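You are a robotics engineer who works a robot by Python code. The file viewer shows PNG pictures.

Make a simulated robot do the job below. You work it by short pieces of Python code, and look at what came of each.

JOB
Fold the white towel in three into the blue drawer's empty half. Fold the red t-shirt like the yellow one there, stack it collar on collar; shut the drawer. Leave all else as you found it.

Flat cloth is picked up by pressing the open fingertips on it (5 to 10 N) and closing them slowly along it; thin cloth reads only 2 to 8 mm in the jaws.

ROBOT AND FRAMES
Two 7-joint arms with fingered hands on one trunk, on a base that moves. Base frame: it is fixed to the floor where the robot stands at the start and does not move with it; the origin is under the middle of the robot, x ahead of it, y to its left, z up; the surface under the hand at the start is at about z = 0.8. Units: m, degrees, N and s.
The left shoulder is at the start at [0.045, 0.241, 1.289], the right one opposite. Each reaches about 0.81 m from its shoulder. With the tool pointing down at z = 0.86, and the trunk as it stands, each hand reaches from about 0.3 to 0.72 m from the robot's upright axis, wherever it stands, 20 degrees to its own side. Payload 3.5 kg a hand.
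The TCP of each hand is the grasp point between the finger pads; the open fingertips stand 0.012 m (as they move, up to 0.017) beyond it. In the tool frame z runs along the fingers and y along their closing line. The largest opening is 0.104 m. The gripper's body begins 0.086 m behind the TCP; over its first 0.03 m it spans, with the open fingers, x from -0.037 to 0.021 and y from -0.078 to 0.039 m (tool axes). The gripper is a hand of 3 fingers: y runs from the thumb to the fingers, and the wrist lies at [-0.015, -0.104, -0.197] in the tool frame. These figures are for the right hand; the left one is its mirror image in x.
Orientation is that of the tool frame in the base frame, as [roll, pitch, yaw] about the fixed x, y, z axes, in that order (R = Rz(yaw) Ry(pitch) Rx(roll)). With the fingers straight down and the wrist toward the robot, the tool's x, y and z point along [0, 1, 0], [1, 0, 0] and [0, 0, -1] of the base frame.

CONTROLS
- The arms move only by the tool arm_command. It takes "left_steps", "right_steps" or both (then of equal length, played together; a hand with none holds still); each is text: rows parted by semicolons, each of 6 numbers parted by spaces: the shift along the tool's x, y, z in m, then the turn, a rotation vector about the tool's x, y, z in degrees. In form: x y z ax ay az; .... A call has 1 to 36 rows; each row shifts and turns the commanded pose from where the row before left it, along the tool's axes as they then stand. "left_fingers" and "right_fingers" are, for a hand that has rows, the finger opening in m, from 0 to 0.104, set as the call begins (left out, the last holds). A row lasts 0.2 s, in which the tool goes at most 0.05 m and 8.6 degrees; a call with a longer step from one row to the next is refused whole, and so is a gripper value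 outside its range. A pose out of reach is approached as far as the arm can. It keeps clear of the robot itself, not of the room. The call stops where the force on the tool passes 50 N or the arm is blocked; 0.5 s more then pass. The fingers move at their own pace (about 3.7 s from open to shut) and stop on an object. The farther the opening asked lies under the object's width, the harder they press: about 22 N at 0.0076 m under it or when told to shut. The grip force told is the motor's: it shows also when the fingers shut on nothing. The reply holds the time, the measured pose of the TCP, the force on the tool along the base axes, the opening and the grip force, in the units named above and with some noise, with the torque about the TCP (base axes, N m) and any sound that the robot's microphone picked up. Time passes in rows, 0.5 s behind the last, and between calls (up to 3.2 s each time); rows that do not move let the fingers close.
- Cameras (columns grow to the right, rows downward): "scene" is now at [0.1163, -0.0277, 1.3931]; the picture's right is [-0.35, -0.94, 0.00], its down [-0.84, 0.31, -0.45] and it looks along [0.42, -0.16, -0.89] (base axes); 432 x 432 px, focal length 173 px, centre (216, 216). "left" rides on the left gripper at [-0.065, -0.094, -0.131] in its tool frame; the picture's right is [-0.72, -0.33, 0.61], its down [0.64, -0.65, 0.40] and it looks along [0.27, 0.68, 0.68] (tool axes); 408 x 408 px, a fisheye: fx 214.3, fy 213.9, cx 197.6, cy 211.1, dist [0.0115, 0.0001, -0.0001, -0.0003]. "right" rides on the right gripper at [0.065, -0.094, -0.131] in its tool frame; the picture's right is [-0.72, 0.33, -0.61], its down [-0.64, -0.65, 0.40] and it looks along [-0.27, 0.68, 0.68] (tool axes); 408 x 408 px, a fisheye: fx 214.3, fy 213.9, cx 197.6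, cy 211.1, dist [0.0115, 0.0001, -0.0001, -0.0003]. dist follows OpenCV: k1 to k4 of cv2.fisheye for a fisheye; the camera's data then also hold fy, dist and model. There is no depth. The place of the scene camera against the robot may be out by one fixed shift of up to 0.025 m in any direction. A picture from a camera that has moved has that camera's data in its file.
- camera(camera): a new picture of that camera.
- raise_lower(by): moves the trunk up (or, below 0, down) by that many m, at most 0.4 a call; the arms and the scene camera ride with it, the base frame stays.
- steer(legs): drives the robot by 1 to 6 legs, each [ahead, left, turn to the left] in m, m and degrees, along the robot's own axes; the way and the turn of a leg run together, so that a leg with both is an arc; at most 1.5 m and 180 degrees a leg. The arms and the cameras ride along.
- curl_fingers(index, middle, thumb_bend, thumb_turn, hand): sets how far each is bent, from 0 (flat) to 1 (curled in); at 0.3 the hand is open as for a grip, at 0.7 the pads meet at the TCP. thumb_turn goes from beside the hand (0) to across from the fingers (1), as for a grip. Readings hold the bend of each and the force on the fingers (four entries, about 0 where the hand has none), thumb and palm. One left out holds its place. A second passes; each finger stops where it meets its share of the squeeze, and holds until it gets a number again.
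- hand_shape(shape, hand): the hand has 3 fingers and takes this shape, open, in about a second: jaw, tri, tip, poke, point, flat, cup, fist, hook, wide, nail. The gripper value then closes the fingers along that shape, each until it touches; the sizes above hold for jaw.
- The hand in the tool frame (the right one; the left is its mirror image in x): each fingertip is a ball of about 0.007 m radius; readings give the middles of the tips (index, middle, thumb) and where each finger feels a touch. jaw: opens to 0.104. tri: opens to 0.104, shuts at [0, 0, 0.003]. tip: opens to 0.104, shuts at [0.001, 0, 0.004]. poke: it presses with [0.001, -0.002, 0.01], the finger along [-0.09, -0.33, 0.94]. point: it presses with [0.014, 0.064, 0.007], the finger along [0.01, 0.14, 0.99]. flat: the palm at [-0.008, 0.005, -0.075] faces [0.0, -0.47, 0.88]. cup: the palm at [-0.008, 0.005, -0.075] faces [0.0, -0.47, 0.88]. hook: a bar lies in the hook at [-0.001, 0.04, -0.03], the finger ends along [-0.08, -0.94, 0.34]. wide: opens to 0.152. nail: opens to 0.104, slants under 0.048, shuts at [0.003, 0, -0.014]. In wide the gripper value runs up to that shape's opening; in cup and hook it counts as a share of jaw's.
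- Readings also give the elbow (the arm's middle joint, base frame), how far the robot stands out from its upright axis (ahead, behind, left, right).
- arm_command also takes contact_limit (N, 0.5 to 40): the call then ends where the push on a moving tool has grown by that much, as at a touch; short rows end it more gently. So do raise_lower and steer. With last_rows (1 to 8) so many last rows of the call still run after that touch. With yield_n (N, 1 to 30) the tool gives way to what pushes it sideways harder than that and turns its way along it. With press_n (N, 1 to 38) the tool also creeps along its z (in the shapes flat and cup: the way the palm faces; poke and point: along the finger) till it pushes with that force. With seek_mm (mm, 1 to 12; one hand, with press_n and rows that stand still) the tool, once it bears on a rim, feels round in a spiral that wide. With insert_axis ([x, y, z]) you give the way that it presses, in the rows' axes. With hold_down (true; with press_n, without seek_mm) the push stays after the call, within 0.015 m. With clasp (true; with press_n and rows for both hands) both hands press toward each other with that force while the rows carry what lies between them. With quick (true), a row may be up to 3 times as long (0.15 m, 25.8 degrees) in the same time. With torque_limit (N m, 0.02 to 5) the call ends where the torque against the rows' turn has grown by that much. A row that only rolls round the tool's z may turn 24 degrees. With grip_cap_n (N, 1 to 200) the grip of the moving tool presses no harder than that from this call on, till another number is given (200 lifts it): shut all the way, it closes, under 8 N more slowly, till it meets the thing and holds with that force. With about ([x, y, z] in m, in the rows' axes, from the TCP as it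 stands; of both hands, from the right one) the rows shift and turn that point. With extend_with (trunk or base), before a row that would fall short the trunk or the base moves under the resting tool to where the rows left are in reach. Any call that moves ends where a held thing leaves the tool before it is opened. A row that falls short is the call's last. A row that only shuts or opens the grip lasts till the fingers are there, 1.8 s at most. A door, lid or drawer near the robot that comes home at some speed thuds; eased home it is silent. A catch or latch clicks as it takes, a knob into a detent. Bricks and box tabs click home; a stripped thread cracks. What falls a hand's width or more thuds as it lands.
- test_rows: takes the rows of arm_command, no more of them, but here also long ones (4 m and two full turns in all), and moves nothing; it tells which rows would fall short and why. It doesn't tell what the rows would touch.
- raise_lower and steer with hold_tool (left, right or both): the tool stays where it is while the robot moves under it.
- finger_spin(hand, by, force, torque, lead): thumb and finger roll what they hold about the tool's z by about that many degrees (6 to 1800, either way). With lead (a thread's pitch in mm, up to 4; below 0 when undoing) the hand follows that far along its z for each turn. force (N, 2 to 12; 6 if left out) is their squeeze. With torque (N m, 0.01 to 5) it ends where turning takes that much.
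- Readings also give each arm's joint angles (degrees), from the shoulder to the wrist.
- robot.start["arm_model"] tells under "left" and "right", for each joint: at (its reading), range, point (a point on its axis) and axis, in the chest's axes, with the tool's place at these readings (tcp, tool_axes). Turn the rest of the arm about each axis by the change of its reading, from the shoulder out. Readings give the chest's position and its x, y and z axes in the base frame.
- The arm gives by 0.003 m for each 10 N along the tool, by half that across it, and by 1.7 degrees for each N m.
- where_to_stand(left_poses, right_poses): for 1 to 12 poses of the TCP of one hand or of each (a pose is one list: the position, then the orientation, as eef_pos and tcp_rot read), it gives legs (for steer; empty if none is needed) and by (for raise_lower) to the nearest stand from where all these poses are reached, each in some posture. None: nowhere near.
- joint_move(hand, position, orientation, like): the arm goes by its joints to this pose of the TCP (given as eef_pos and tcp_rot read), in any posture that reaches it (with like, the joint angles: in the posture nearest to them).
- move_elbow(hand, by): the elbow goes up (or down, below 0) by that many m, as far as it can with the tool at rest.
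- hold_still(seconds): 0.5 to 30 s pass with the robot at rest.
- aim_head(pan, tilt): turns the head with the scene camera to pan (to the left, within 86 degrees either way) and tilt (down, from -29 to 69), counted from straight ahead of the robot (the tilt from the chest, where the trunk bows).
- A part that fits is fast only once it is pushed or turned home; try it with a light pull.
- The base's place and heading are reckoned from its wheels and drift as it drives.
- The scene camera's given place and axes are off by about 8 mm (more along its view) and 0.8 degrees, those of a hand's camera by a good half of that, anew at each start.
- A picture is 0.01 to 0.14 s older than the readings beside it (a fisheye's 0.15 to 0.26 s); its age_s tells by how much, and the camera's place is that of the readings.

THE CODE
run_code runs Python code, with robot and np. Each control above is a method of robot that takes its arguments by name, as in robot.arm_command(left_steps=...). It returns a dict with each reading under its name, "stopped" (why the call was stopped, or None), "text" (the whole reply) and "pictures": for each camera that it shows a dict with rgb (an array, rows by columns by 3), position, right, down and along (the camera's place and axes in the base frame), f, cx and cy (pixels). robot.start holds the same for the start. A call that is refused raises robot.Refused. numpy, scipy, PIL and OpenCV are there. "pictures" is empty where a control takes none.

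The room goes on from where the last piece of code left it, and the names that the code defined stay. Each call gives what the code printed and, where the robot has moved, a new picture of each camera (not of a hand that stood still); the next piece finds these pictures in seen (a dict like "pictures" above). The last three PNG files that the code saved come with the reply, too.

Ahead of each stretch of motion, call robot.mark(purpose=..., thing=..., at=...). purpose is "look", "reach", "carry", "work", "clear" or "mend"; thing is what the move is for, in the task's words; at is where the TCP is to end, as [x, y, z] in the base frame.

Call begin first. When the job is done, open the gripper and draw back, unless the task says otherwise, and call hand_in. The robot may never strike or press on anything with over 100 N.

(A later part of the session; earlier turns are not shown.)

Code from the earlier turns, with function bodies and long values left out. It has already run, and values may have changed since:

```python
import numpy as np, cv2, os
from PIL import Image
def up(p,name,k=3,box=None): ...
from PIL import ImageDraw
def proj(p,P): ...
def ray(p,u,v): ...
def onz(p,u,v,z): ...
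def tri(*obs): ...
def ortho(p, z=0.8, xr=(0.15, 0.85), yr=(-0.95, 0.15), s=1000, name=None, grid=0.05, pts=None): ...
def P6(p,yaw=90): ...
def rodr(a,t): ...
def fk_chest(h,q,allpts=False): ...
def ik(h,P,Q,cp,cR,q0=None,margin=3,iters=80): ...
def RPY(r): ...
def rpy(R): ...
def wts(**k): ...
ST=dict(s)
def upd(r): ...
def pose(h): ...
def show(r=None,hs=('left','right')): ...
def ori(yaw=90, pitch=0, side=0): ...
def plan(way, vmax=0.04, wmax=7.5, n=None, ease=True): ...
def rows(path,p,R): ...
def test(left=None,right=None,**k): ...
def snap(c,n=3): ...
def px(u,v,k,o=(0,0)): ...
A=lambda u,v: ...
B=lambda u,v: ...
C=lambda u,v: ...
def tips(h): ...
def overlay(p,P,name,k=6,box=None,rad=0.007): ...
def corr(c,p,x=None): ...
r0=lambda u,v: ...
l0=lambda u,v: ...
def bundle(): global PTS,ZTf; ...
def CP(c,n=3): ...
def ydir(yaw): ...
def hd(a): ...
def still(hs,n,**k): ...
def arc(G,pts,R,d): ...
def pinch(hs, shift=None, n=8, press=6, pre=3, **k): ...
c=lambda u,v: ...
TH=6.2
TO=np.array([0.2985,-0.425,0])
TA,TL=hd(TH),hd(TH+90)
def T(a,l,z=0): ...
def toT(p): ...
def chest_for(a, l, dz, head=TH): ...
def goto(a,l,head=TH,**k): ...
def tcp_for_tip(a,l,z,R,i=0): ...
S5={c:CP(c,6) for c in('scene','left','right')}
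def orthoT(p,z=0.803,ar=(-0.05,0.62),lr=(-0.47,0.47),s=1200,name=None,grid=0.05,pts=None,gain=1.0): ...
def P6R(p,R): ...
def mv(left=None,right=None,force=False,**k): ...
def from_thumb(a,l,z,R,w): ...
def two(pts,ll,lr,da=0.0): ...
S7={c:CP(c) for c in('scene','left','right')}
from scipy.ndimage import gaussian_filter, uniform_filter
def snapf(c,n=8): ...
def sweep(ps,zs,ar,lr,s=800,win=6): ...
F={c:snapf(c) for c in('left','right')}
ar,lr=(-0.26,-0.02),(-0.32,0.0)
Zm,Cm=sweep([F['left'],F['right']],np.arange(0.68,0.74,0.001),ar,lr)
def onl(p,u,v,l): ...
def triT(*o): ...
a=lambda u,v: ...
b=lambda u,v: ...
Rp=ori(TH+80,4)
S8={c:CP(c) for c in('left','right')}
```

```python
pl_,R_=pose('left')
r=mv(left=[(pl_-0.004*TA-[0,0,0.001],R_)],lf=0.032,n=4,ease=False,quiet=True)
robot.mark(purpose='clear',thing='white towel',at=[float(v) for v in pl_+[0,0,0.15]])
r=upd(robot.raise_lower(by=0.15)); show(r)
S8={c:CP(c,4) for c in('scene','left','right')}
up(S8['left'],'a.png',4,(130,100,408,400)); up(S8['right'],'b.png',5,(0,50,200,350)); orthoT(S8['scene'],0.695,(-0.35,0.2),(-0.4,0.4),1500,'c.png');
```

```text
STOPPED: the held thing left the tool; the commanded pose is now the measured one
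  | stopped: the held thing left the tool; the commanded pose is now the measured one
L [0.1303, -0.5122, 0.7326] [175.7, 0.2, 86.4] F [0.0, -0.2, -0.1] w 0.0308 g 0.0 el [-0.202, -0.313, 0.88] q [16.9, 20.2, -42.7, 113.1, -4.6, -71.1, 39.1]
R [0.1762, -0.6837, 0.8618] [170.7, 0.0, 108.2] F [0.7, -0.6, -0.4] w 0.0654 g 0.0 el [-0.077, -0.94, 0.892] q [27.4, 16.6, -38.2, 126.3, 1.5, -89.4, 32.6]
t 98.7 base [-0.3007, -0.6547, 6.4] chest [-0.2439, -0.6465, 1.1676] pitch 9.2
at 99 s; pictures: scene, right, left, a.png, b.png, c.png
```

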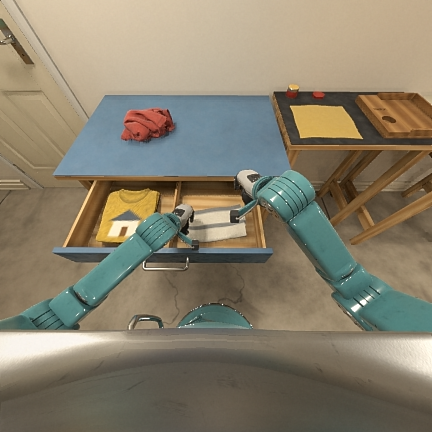

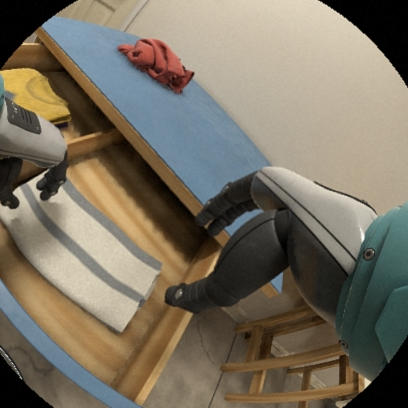

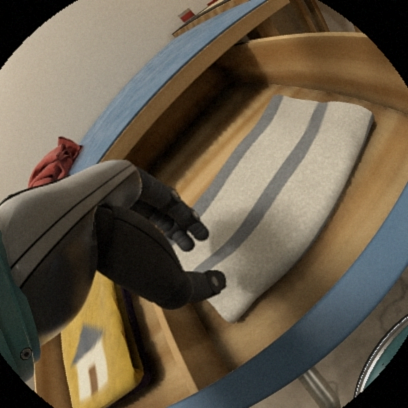

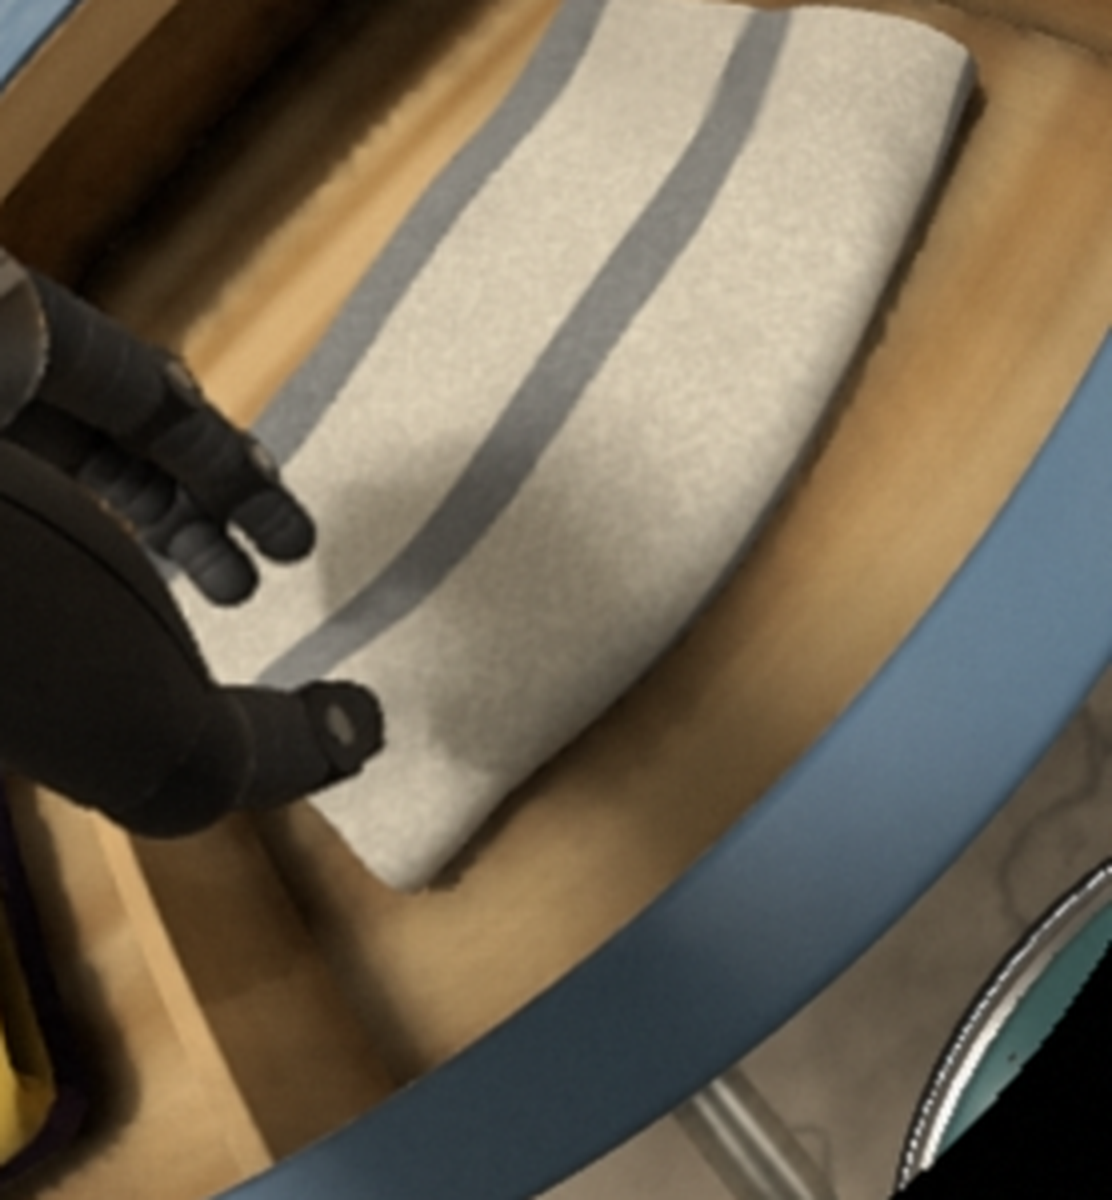

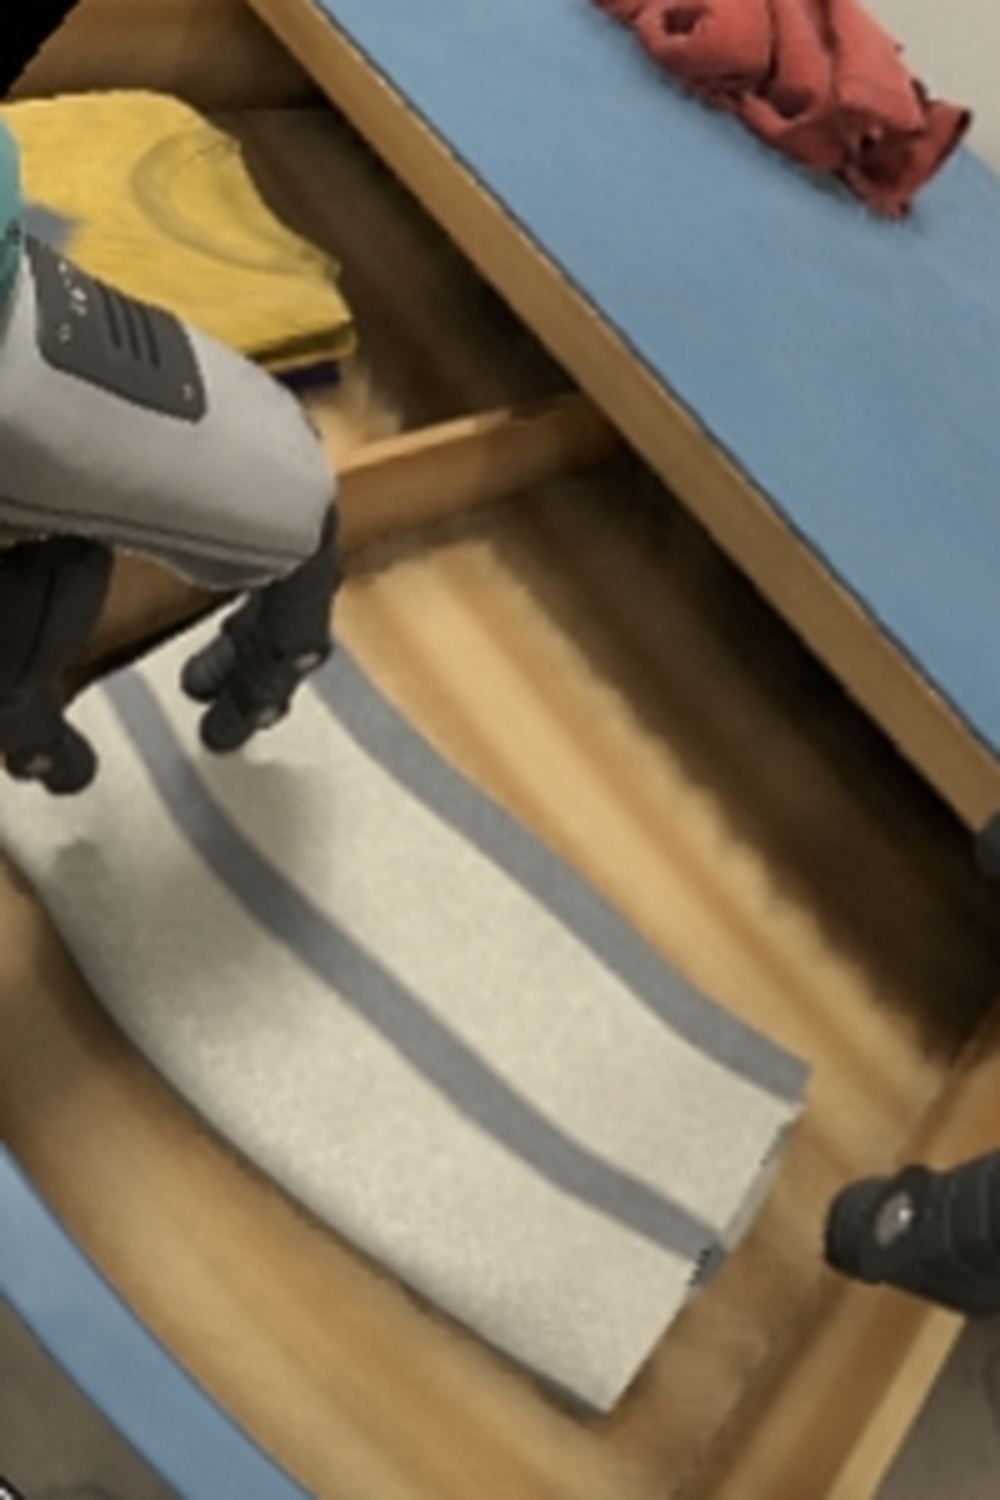

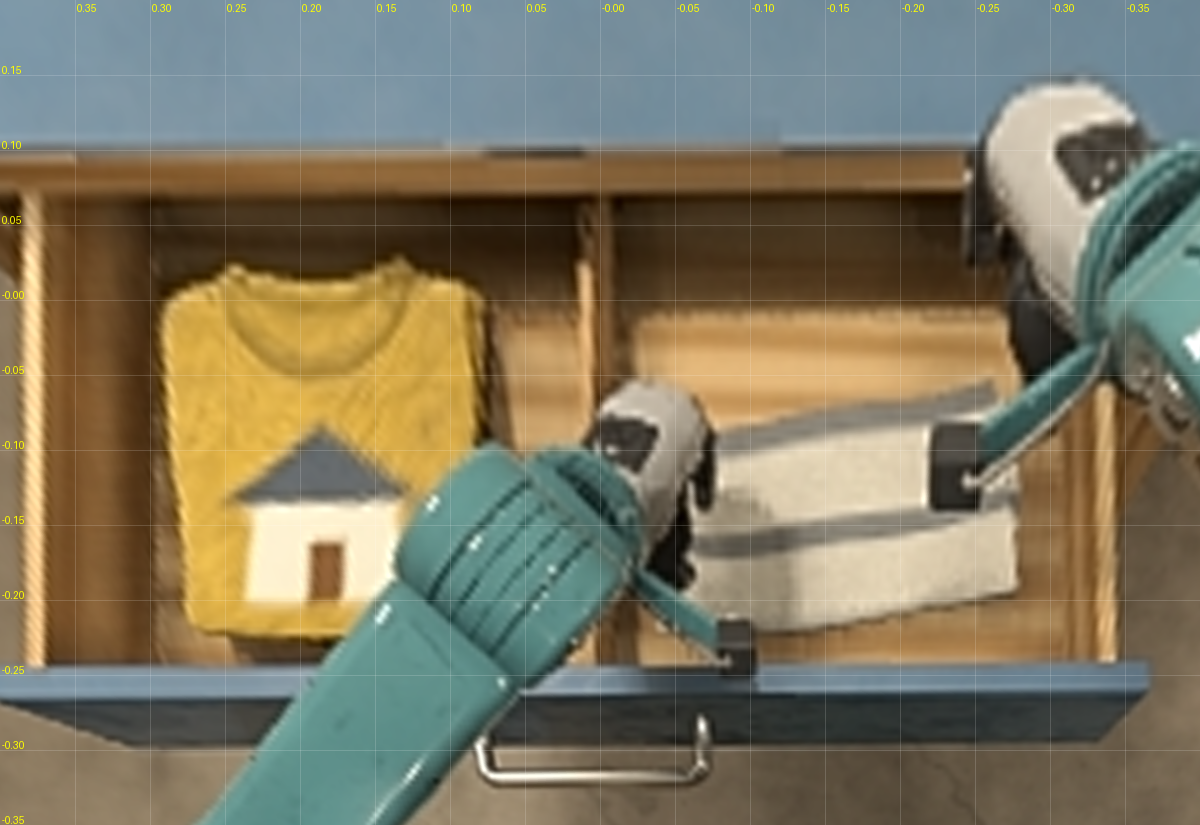

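```python
pl_,R_=pose('left'); pr_,Rr0=pose('right')
Rq=ori(TH+98,35)
robot.mark(purpose='reach',thing='blue drawer, front',at=[float(v) for v in T(-0.325,-0.27,0.712)])
L=[(pl_+[0,0,0.07],R_),(T(-0.13,0.0,0.88),ori(TH+82,2)),(T(-0.10,0.04,0.93),ori(TH+85,0)),(T(-0.09,0.05,0.94),ori(TH+85,0))]
Rw=[(T(-0.21,-0.26,0.85),ori(TH+100,8)),(T(-0.30,-0.27,0.815),ori(TH+98,12)),(T(-0.345,-0.27,0.765),ori(TH+98,22)),(T(-0.335,-0.27,0.712),Rq)]
test(left=L,right=Rw); test(right=Rw+[(T(-0.015,-0.27,0.712),Rq)])
cp=np.array(ST['chest position']); cR=np.array(ST['chest axes']).T; q=ST['right_joint angles']
for P,R in Rw+[(T(-0.015,-0.27,0.712),Rq)]:
    q,e=ik('right',P,R,cp,cR,q); print(round(e,4),q.round())
```

```text
10 rows: right hand would fall short: row 5, 6, 7 (row 5: joint 4 at its end (1 is at the shoulder); short by 0.027 m and 1.0 degrees; another posture of the arm reaches the last pose; with extend_with the robot looks for a place from which the rows are in reach)
left fingertips at the last pose, as now bent (base frame): [[0.226, -0.39, 0.936], [0.226, -0.373, 0.936], [0.18, -0.385, 0.937]]
right fingertips at the last pose, as now bent (base frame): [[0.026, -0.716, 0.731], [0.03, -0.732, 0.731], [-0.037, -0.737, 0.686]]
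20 rows: right hand would fall short: row 5, 7 (row 5: joint 4 at its end (1 is at the shoulder); short by 0.029 m and 1.0 degrees; another posture of the arm reaches the last pose; with extend_with the robot looks for a place from which the rows are in reach)
right fingertips at the last pose, as now bent (base frame): [[0.345, -0.682, 0.731], [0.349, -0.697, 0.731], [0.281, -0.703, 0.686]]
0.0001 [ 18.  21. -40. 137.  -4. -93.  36.]
0.0198 [ -2.  26. -51. 141. -31. -81.  46.]
0.0001 [-17.  35. -55. 135. -56. -61.  67.]
0.0001 [-18.  32. -54. 115. -85. -51.  96.]
0.0 [ 27.  16. -44.  76. -47. -29.  78.]
at 99 s; pictures: scene
```

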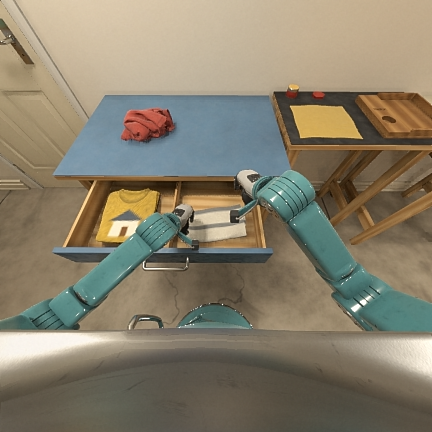

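```python
r=upd(robot.raise_lower(by=0.05)); show(r)
pl_,R_=pose('left')
L=[(pl_+[0,0,0.05],R_),(T(-0.13,0.0,0.89),ori(TH+82,2)),(T(-0.10,0.04,0.93),ori(TH+85,0)),(T(-0.09,0.05,0.94),ori(TH+85,0))]
r=mv(left=L,right=Rw,rf=0.012,vmax=0.03)
print([ (toT(t),round(t[2],3)) for t in tips('right')])
S8={c:CP(c,4) for c in('scene','left','right')}
orthoT(S8['scene'],0.69,(-0.35,0.2),(-0.4,0.4),1500,'c.png'); up(S8['left'],'a.png',2.5)
```

```text
L [0.1293, -0.5119, 0.7814] [175.8, 0.2, 86.4] F [-0.5, -0.4, -0.2] w 0.0312 g 0.0 el [-0.236, -0.371, 0.916] q [8.6, 9.0, -30.1, 110.2, -6.7, -68.8, 23.5]
R [0.1756, -0.6836, 0.9106] [170.9, 0.0, 108.3] F [0.0, -0.3, 0.0] w 0.0654 g 0.0 el [-0.112, -0.902, 0.93] q [21.0, 8.0, -30.2, 123.1, -1.7, -87.8, 21.3]
t 100.0 base [-0.3008, -0.6547, 6.4] chest [-0.2591, -0.6483, 1.2177] pitch 6.8
  | left joints allow a turn about the tool's z of: [190.0, -90.0]
  | right joints allow a turn about the tool's z of: [40.0, -40.0]
L [0.2032, -0.3859, 0.9414] [179.7, 0.0, 91.3] F [-0.4, 0.1, 0.0] w 0.0312 g 0.0 el [-0.117, -0.294, 0.977] q [35.4, 20.1, -17.6, 111.6, 19.2, -95.3, 19.4]
R [-0.0055, -0.7293, 0.7121] [144.9, 0.1, 103.9] F [0.2, -0.7, -0.2] w 0.011 g 0.1 el [-0.34, -0.982, 0.958] q [-25.7, 19.2, -38.8, 101.1, -101.9, -36.0, 108.7]
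t 103.0 base [-0.3009, -0.6547, 6.4] chest [-0.2596, -0.6483, 1.2179] pitch 6.8
[(array([-0.324, -0.262]), np.float64(0.716)), (array([-0.321, -0.279]), np.float64(0.715)), (array([-0.344, -0.271]), np.float64(0.701))]
at 103 s; pictures: scene, right, left, c.png, a.png
```

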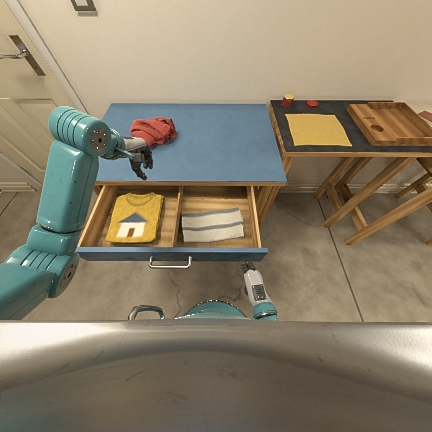

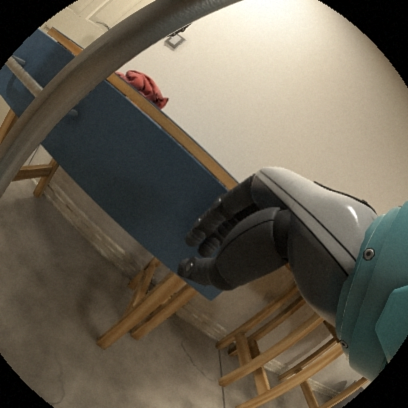

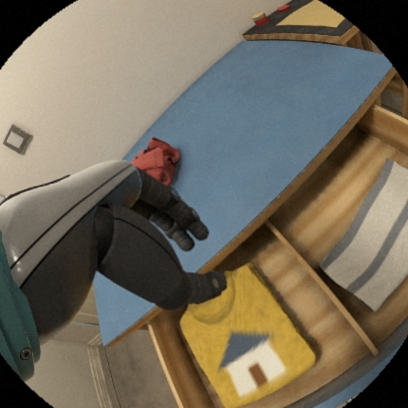

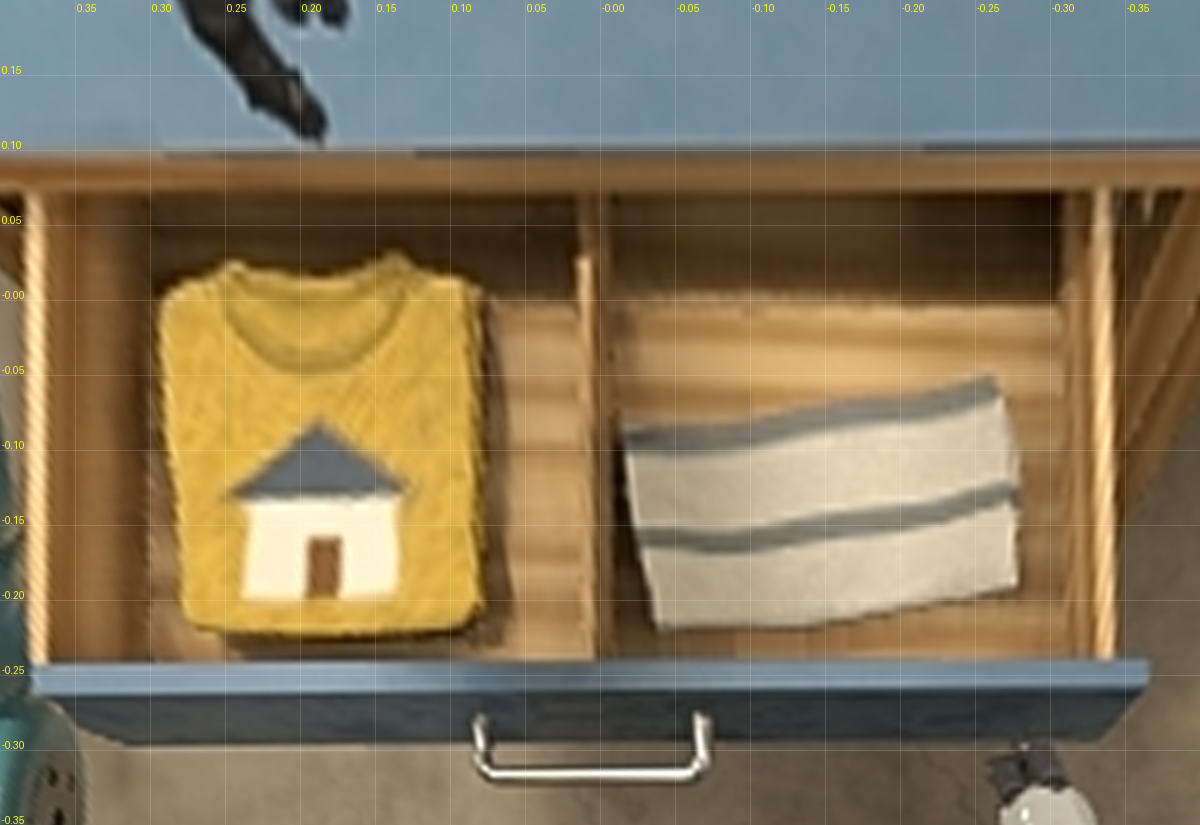

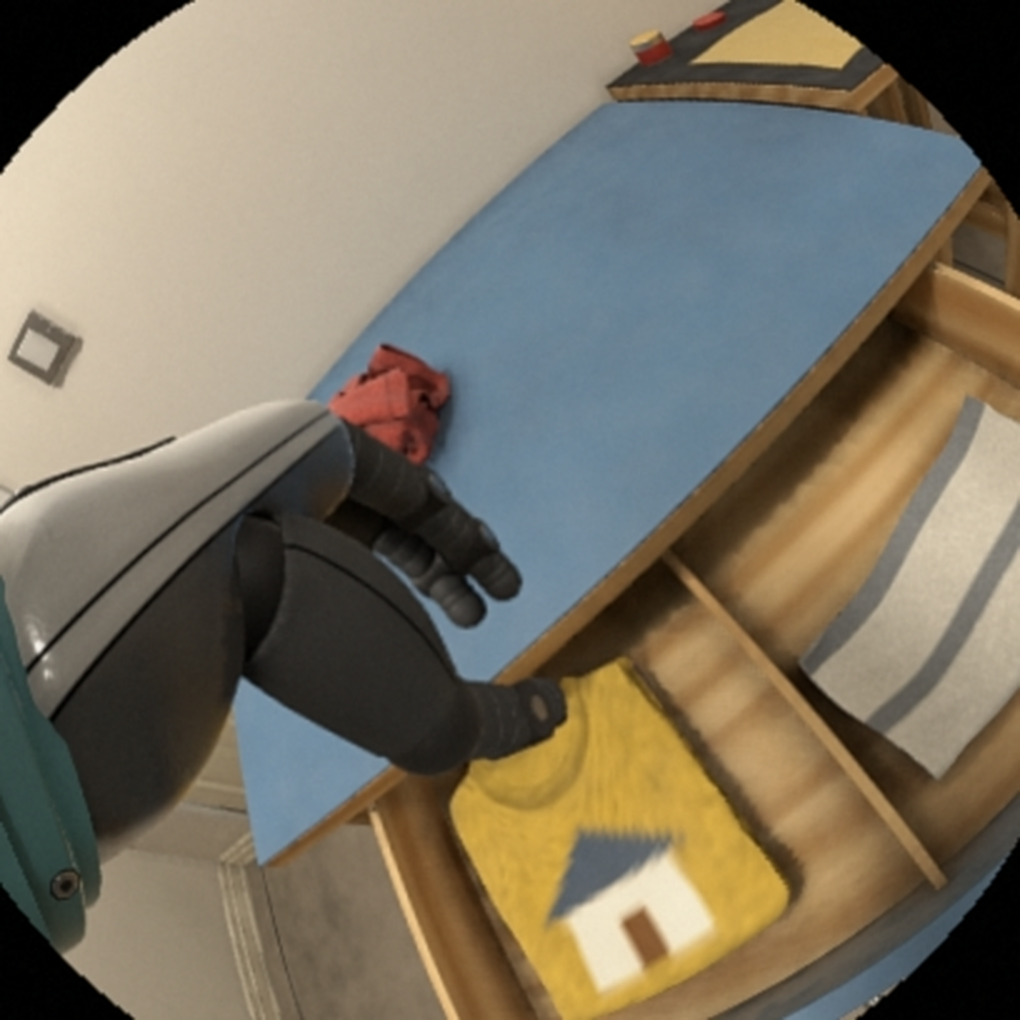

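```python
def so(p,a,l,z): return (p,*proj(p,T(a,l,z)))
b=lambda u,v:(S8['left'],*px(u,v,2.5))
sc8=S8['scene']
print('apex',triT(so(sc8,-0.080,0.187,0.69),b(578,828)))
print('house BL',triT(so(sc8,-0.198,0.238,0.69),b(598,994)),'house BR',triT(so(sc8,-0.198,0.135,0.69),b(716,925)))
print('roof L',triT(so(sc8,-0.131,0.254,0.69),b(547,925)),'roof R',triT(so(sc8,-0.128,0.124,0.69),b(685,835)))
print('towel FL',triT(so(sc8,-0.085,-0.015,0.69),b(800,663)),'NL',triT(so(sc8,-0.219,-0.038,0.69),b(936,779)))
YS=S8
orthoT(S8['scene'],0.72,(-0.3,0.06),(0.0,0.35),2500,'a.png',0.02);orthoT(S8['left'],0.72,(-0.3,0.06),(0.0,0.35),2500,'b.png',0.02);
```

```text
apex (array([-0.094,  0.173]), np.float64(0.713), [[0.2, 0.0], [-0.4, 0.3]])
house BL (array([-0.212,  0.218]), np.float64(0.721), [[0.2, 0.0], [-0.4, 0.2]]) house BR (array([-0.207,  0.124]), np.float64(0.71), [[0.4, -0.0], [-0.6, 0.6]])
roof L (array([-0.148,  0.232]), np.float64(0.719), [[0.7, 0.2], [-1.3, 0.5]]) roof R (array([-0.144,  0.108]), np.float64(0.719), [[0.7, -0.1], [-1.1, 1.3]])
towel FL (array([-0.1 , -0.02]), np.float64(0.713), [[-0.1, 0.1], [0.1, -0.4]]) NL (array([-0.219, -0.039]), np.float64(0.69), [[0.1, -0.1], [-0.1, 0.4]])
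at 103 s; pictures: a.png, b.png
```

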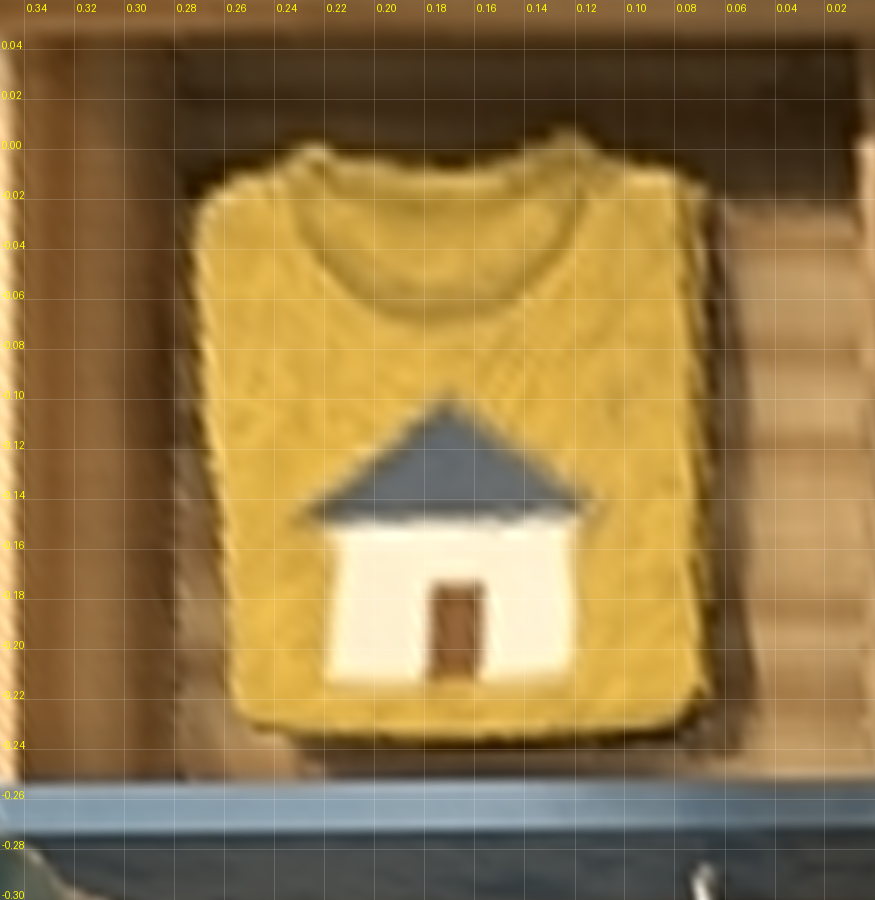

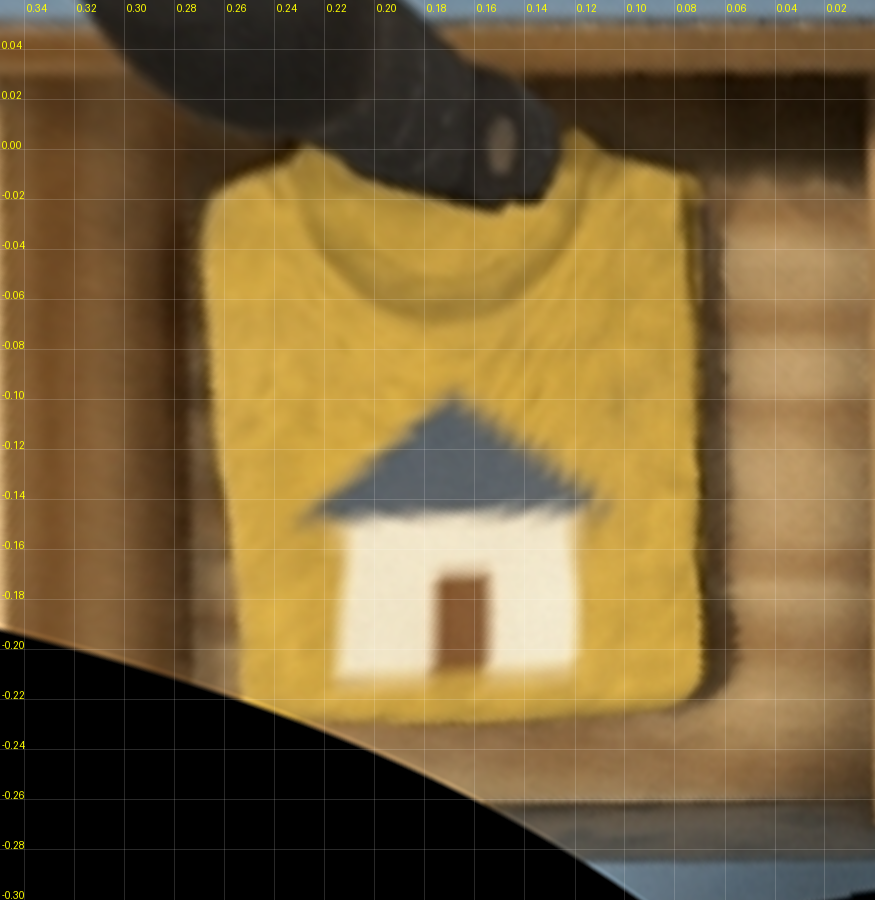

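```python
robot.mark(purpose='work',thing='blue drawer, push in to make room',at=[float(v) for v in T(-0.035,-0.27,0.712)])
r=mv(right=[(T(-0.31,-0.27,0.712),Rq)],vmax=0.012,ease=False,quiet=True)
r=mv(right=[(T(-0.04,-0.27,0.712),Rq)],vmax=0.018); print(ST['right_finger forces'])
S9={c:CP(c,4) for c in('scene','left')}
up(S9['scene'],'a.png',4,(60,80,330,280)); up(S9['left'],'b.png',2.5)
```

```text
| right joints allow a turn about the tool's z of: [40.0, -170.0]
R [0.2865, -0.6962, 0.7108] [144.8, -0.3, 104.5] F [-9.3, 2.0, 0.9] w 0.0114 g 0.1 el [-0.117, -0.896, 0.928] q [20.2, 7.2, -33.5, 63.1, -76.1, -18.1, 96.5]
t 107.8 base [-0.3009, -0.6547, 6.4] chest [-0.2603, -0.6481, 1.2178] pitch 6.7
[0.0, 8.7, 0.0, 0.0, 0.0, 0.0]
at 108 s; pictures: scene, right, a.png, b.png
```

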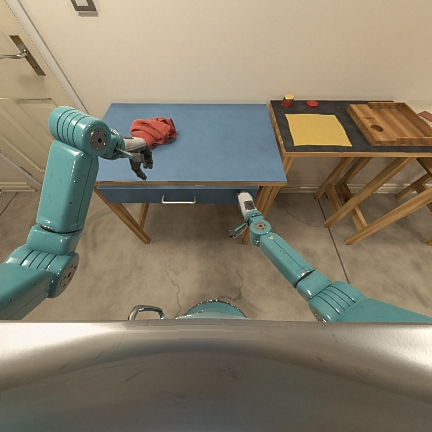

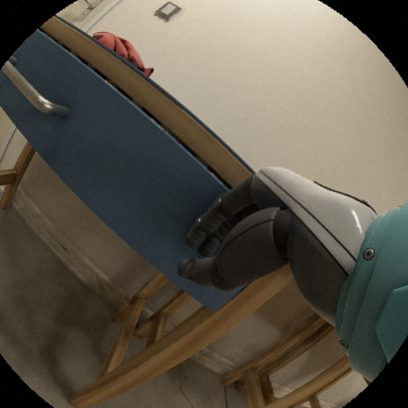

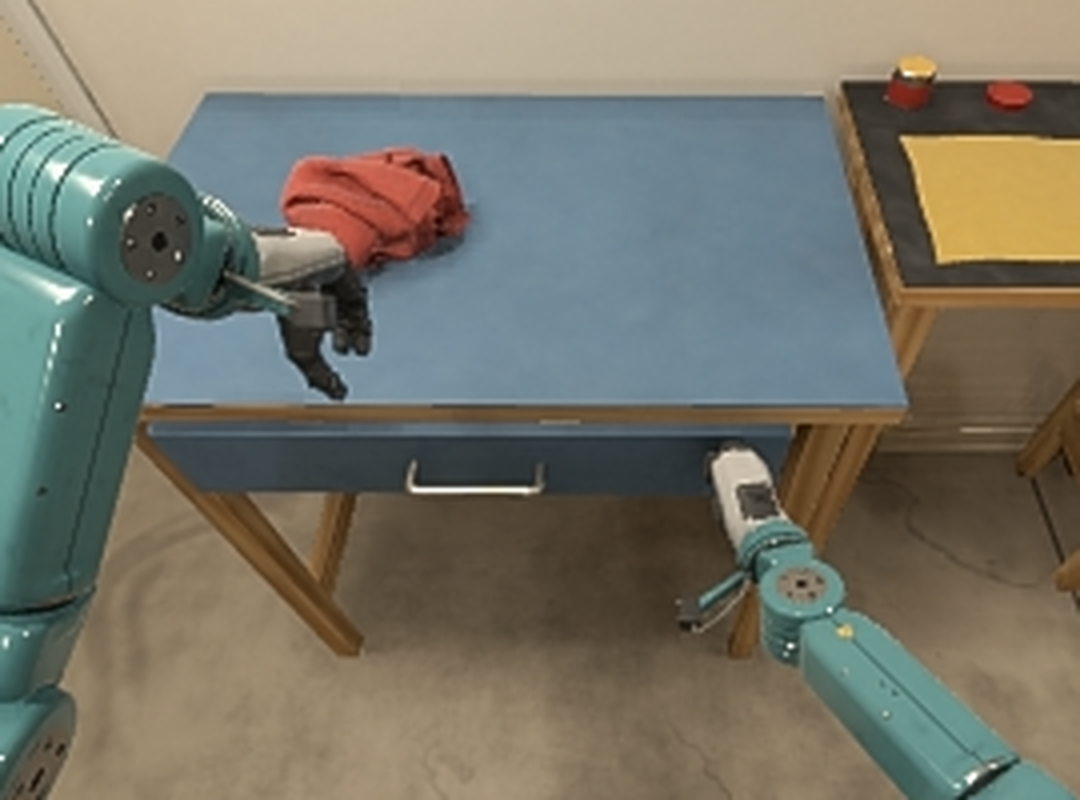

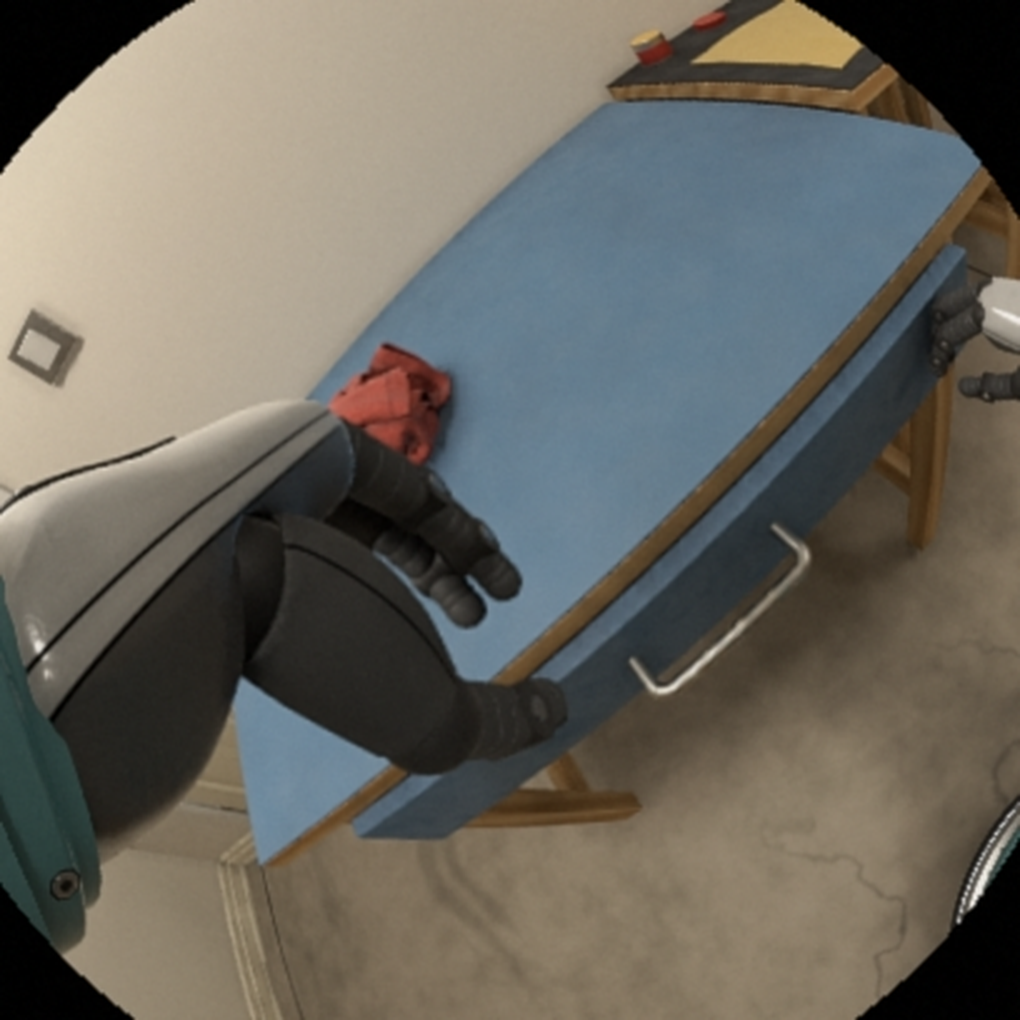

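```python
robot.mark(purpose='reach',thing='red t-shirt',at=[float(v) for v in T(0.2,-0.04,0.96)])
r=mv(right=[(T(-0.085,-0.27,0.73),ori(TH+99,30)),(T(-0.13,-0.275,0.84),ori(TH+106,12)),(T(-0.14,-0.28,0.96),ori(TH+115,0))],
     left=[(T(-0.10,0.06,0.945),ori(TH+82,0)),(T(-0.12,0.08,0.955),ori(TH+76,0)),(T(-0.14,0.10,0.96),ori(TH+70,0))],rf=0.04,vmax=0.035)
goto(-0.27,0.07)
S9={c:CP(c,6) for c in('scene','left','right')}
def redbox(p,m=12):
    im=p['rgb'].astype(float); k=(im[...,0]>1.55*im[...,1])&(im[...,0]>1.6*im[...,2])&(im[...,0]>60)
    n,lab,st,_=cv2.connectedComponentsWithStats(cv2.morphologyEx(k.astype(np.uint8),cv2.MORPH_CLOSE,np.ones((9,9))))
    big=[i for i in range(1,n) if st[i,4]>0.12*st[1:,4].max()]
    x0=min(st[i,0] for i in big);y0=min(st[i,1] for i in big);x1=max(st[i,0]+st[i,2] for i in big);y1=max(st[i,1]+st[i,3] for i in big)
    return (max(0,x0-m),max(0,y0-m),min(im.shape[1],x1+m),min(im.shape[0],y1+m))
ZM={}
def zoom(p,name,size=1000,box=None,enh=True,pts=None):
    box=box or redbox(p); k=size/max(box[2]-box[0],box[3]-box[1]); im=p['rgb'][box[1]:box[3],box[0]:box[2]].astype(np.float32)
    if enh: im=im+0.9*(im-cv2.GaussianBlur(im,(0,0),2.0))
    im=cv2.resize(im,None,fx=k,fy=k,interpolation=cv2.INTER_LANCZOS4)
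    I=Image.fromarray(np.clip(im,0,255).astype(np.uint8))
    if pts is not None:
        D=ImageDraw.Draw(I)
        for u,v in proj(p,np.array(pts)):
            u=(u+.5-box[0])*k; v=(v+.5-box[1])*k; D.ellipse([u-4,v-4,u+4,v+4],outline=(0,255,0))
    I.save(name); ZM[name[0]]=(p,box,k); print(name,box,round(k,2))
def Zp(n,u,v): p,box,k=ZM[n]; return (p,*px(u,v,k,box[:2]))
def zoom3(S): zoom(S['scene'],'a.png'); zoom(S['left'],'b.png'); zoom(S['right'],'c.png')
zoom3(S9)
```

```text
| left joints allow a turn about the tool's z of: [190.0, -50.0]
  | right joints allow a turn about the tool's z of: [130.0, -200.0]
L [0.1495, -0.3411, 0.9593] [180.0, 0.0, 76.2] F [-0.1, -0.3, 0.2] w 0.0312 g 0.0 el [-0.161, -0.243, 0.984] q [28.7, 30.7, -6.2, 120.0, 39.8, -95.7, 5.1]
R [0.1944, -0.7197, 0.96] [-179.6, 0.2, 121.0] F [0.5, 0.3, -0.3] w 0.039 g 0.1 el [-0.001, -1.012, 1.04] q [50.7, 33.6, -45.2, 118.7, 39.3, -87.9, 32.9]
t 110.3 base [-0.3009, -0.6547, 6.4] chest [-0.2593, -0.6484, 1.2175] pitch 6.8
L [0.4784, -0.0779, 0.9596] [-180.0, 0.0, 75.4] F [-0.8, -0.2, -0.3] w 0.0312 g 0.0 el [0.17, 0.025, 0.984] q [28.7, 30.7, -6.2, 120.1, 39.8, -95.8, 5.1]
R [0.5179, -0.4569, 0.9598] [-179.6, 0.2, 120.2] F [-0.1, -0.1, 0.1] w 0.039 g 0.0 el [0.319, -0.747, 1.04] q [50.6, 33.6, -45.2, 118.7, 39.2, -87.8, 32.9]
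t 113.2 base [0.0237, -0.3852, 5.3] chest [0.0656, -0.3792, 1.2175] pitch 6.8
base in table frame [-0.269  0.069]
a.png (np.int32(152), np.int32(158), np.int32(236), np.int32(228)) 11.9
b.png (np.int32(238), np.int32(80), np.int32(369), np.int32(250)) 5.88
c.png (np.int32(32), np.int32(90), np.int32(178), np.int32(226)) 6.85
at 113 s; pictures: scene, right, left, a.png, b.png, c.png
```

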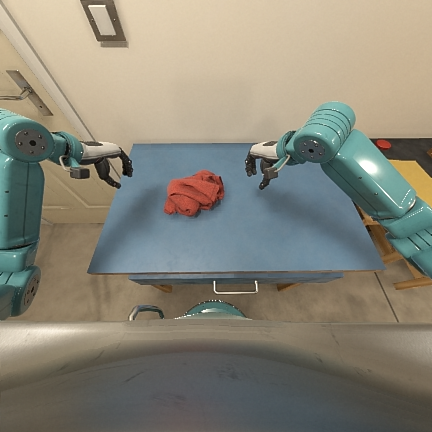

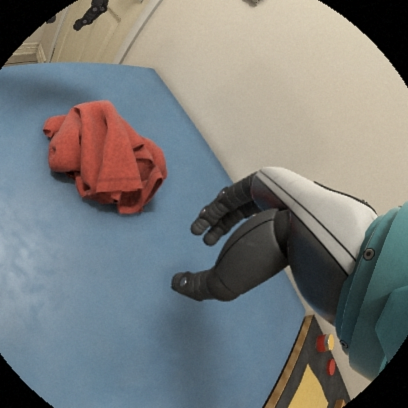

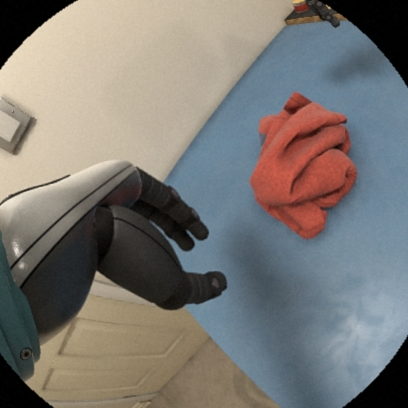

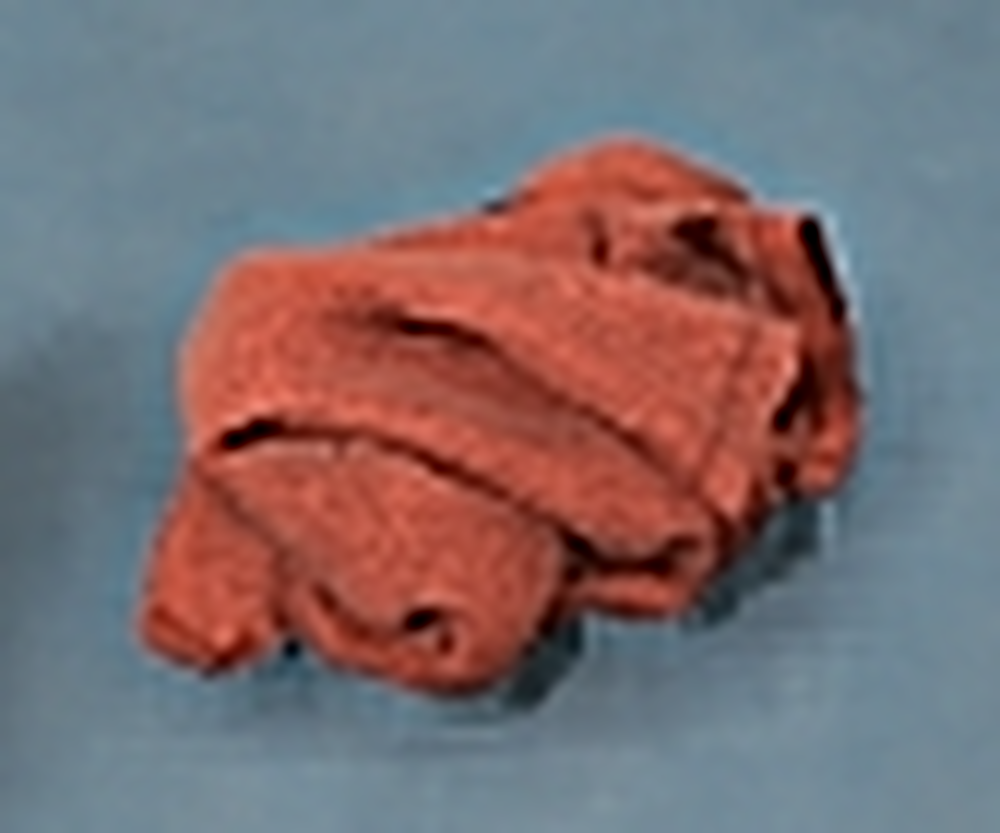

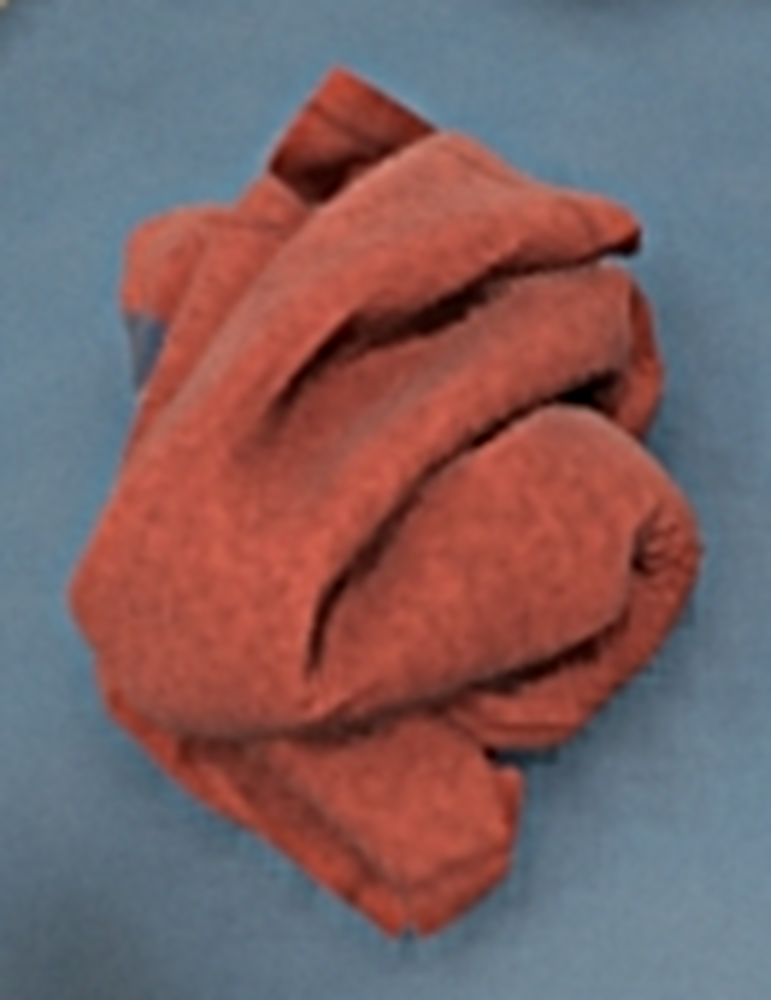

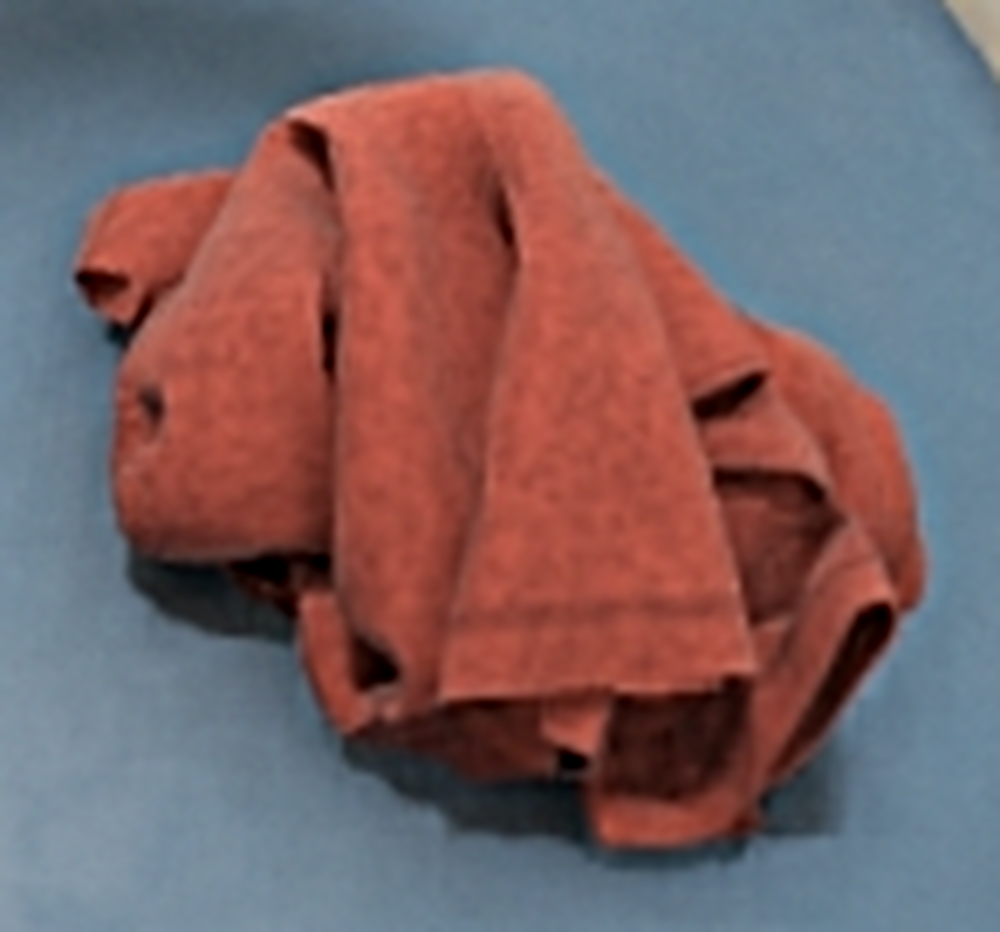

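```python
print('sleeve tip',triT(Zp('a',205,668),Zp('b',412,932)))
print('sleeve R corner',triT(Zp('a',275,640),Zp('b',520,770),Zp('c',125,325)))
print('hem corner',triT(Zp('a',797,325),Zp('c',755,672)),'hem near',triT(Zp('a',735,520),Zp('b',640,240),Zp('c',440,700)))
print('far tip',triT(Zp('a',812,218),Zp('b',338,68),Zp('c',895,605)))
print('dimple',triT(Zp('a',428,618),Zp('b',645,540),Zp('c',150,405)))
orthoT(S9['scene'],0.8,name='a.png',pts=[T(0,.45),T(0,-.45),T(.6,.45),T(.6,-.45)],ar=(-0.05,0.65),lr=(-0.5,0.5),s=1100)
orthoT(S9['left'],0.815,(0.13,0.45),(0.02,0.36),2800,'b.png',0.02);orthoT(S9['scene'],0.815,(0.13,0.45),(0.02,0.36),2800,'c.png',0.02);
```

```text
sleeve tip (array([0.218, 0.241]), np.float64(0.768), [[-0.0, 0.0], [-0.0, -0.0]])
sleeve R corner (array([0.202, 0.204]), np.float64(0.808), [[1.1, 0.3], [-1.1, 0.8], [-0.5, -1.4]])
hem corner (array([0.292, 0.05 ]), np.float64(0.846), [[0.1, 0.3], [0.5, -0.5]]) hem near (array([0.22 , 0.068]), np.float64(0.843), [[0.3, 0.3], [-1.2, -0.5], [-0.9, -0.4]])
far tip (array([0.312, 0.046]), np.float64(0.871), [[0.1, 0.2], [-0.7, -0.4], [-0.4, -0.0]])
dimple (array([0.189, 0.154]), np.float64(0.841), [[0.7, 0.2], [-1.1, 0.3], [-0.9, -1.0]])
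at 113 s; pictures: a.png, b.png, c.png
```

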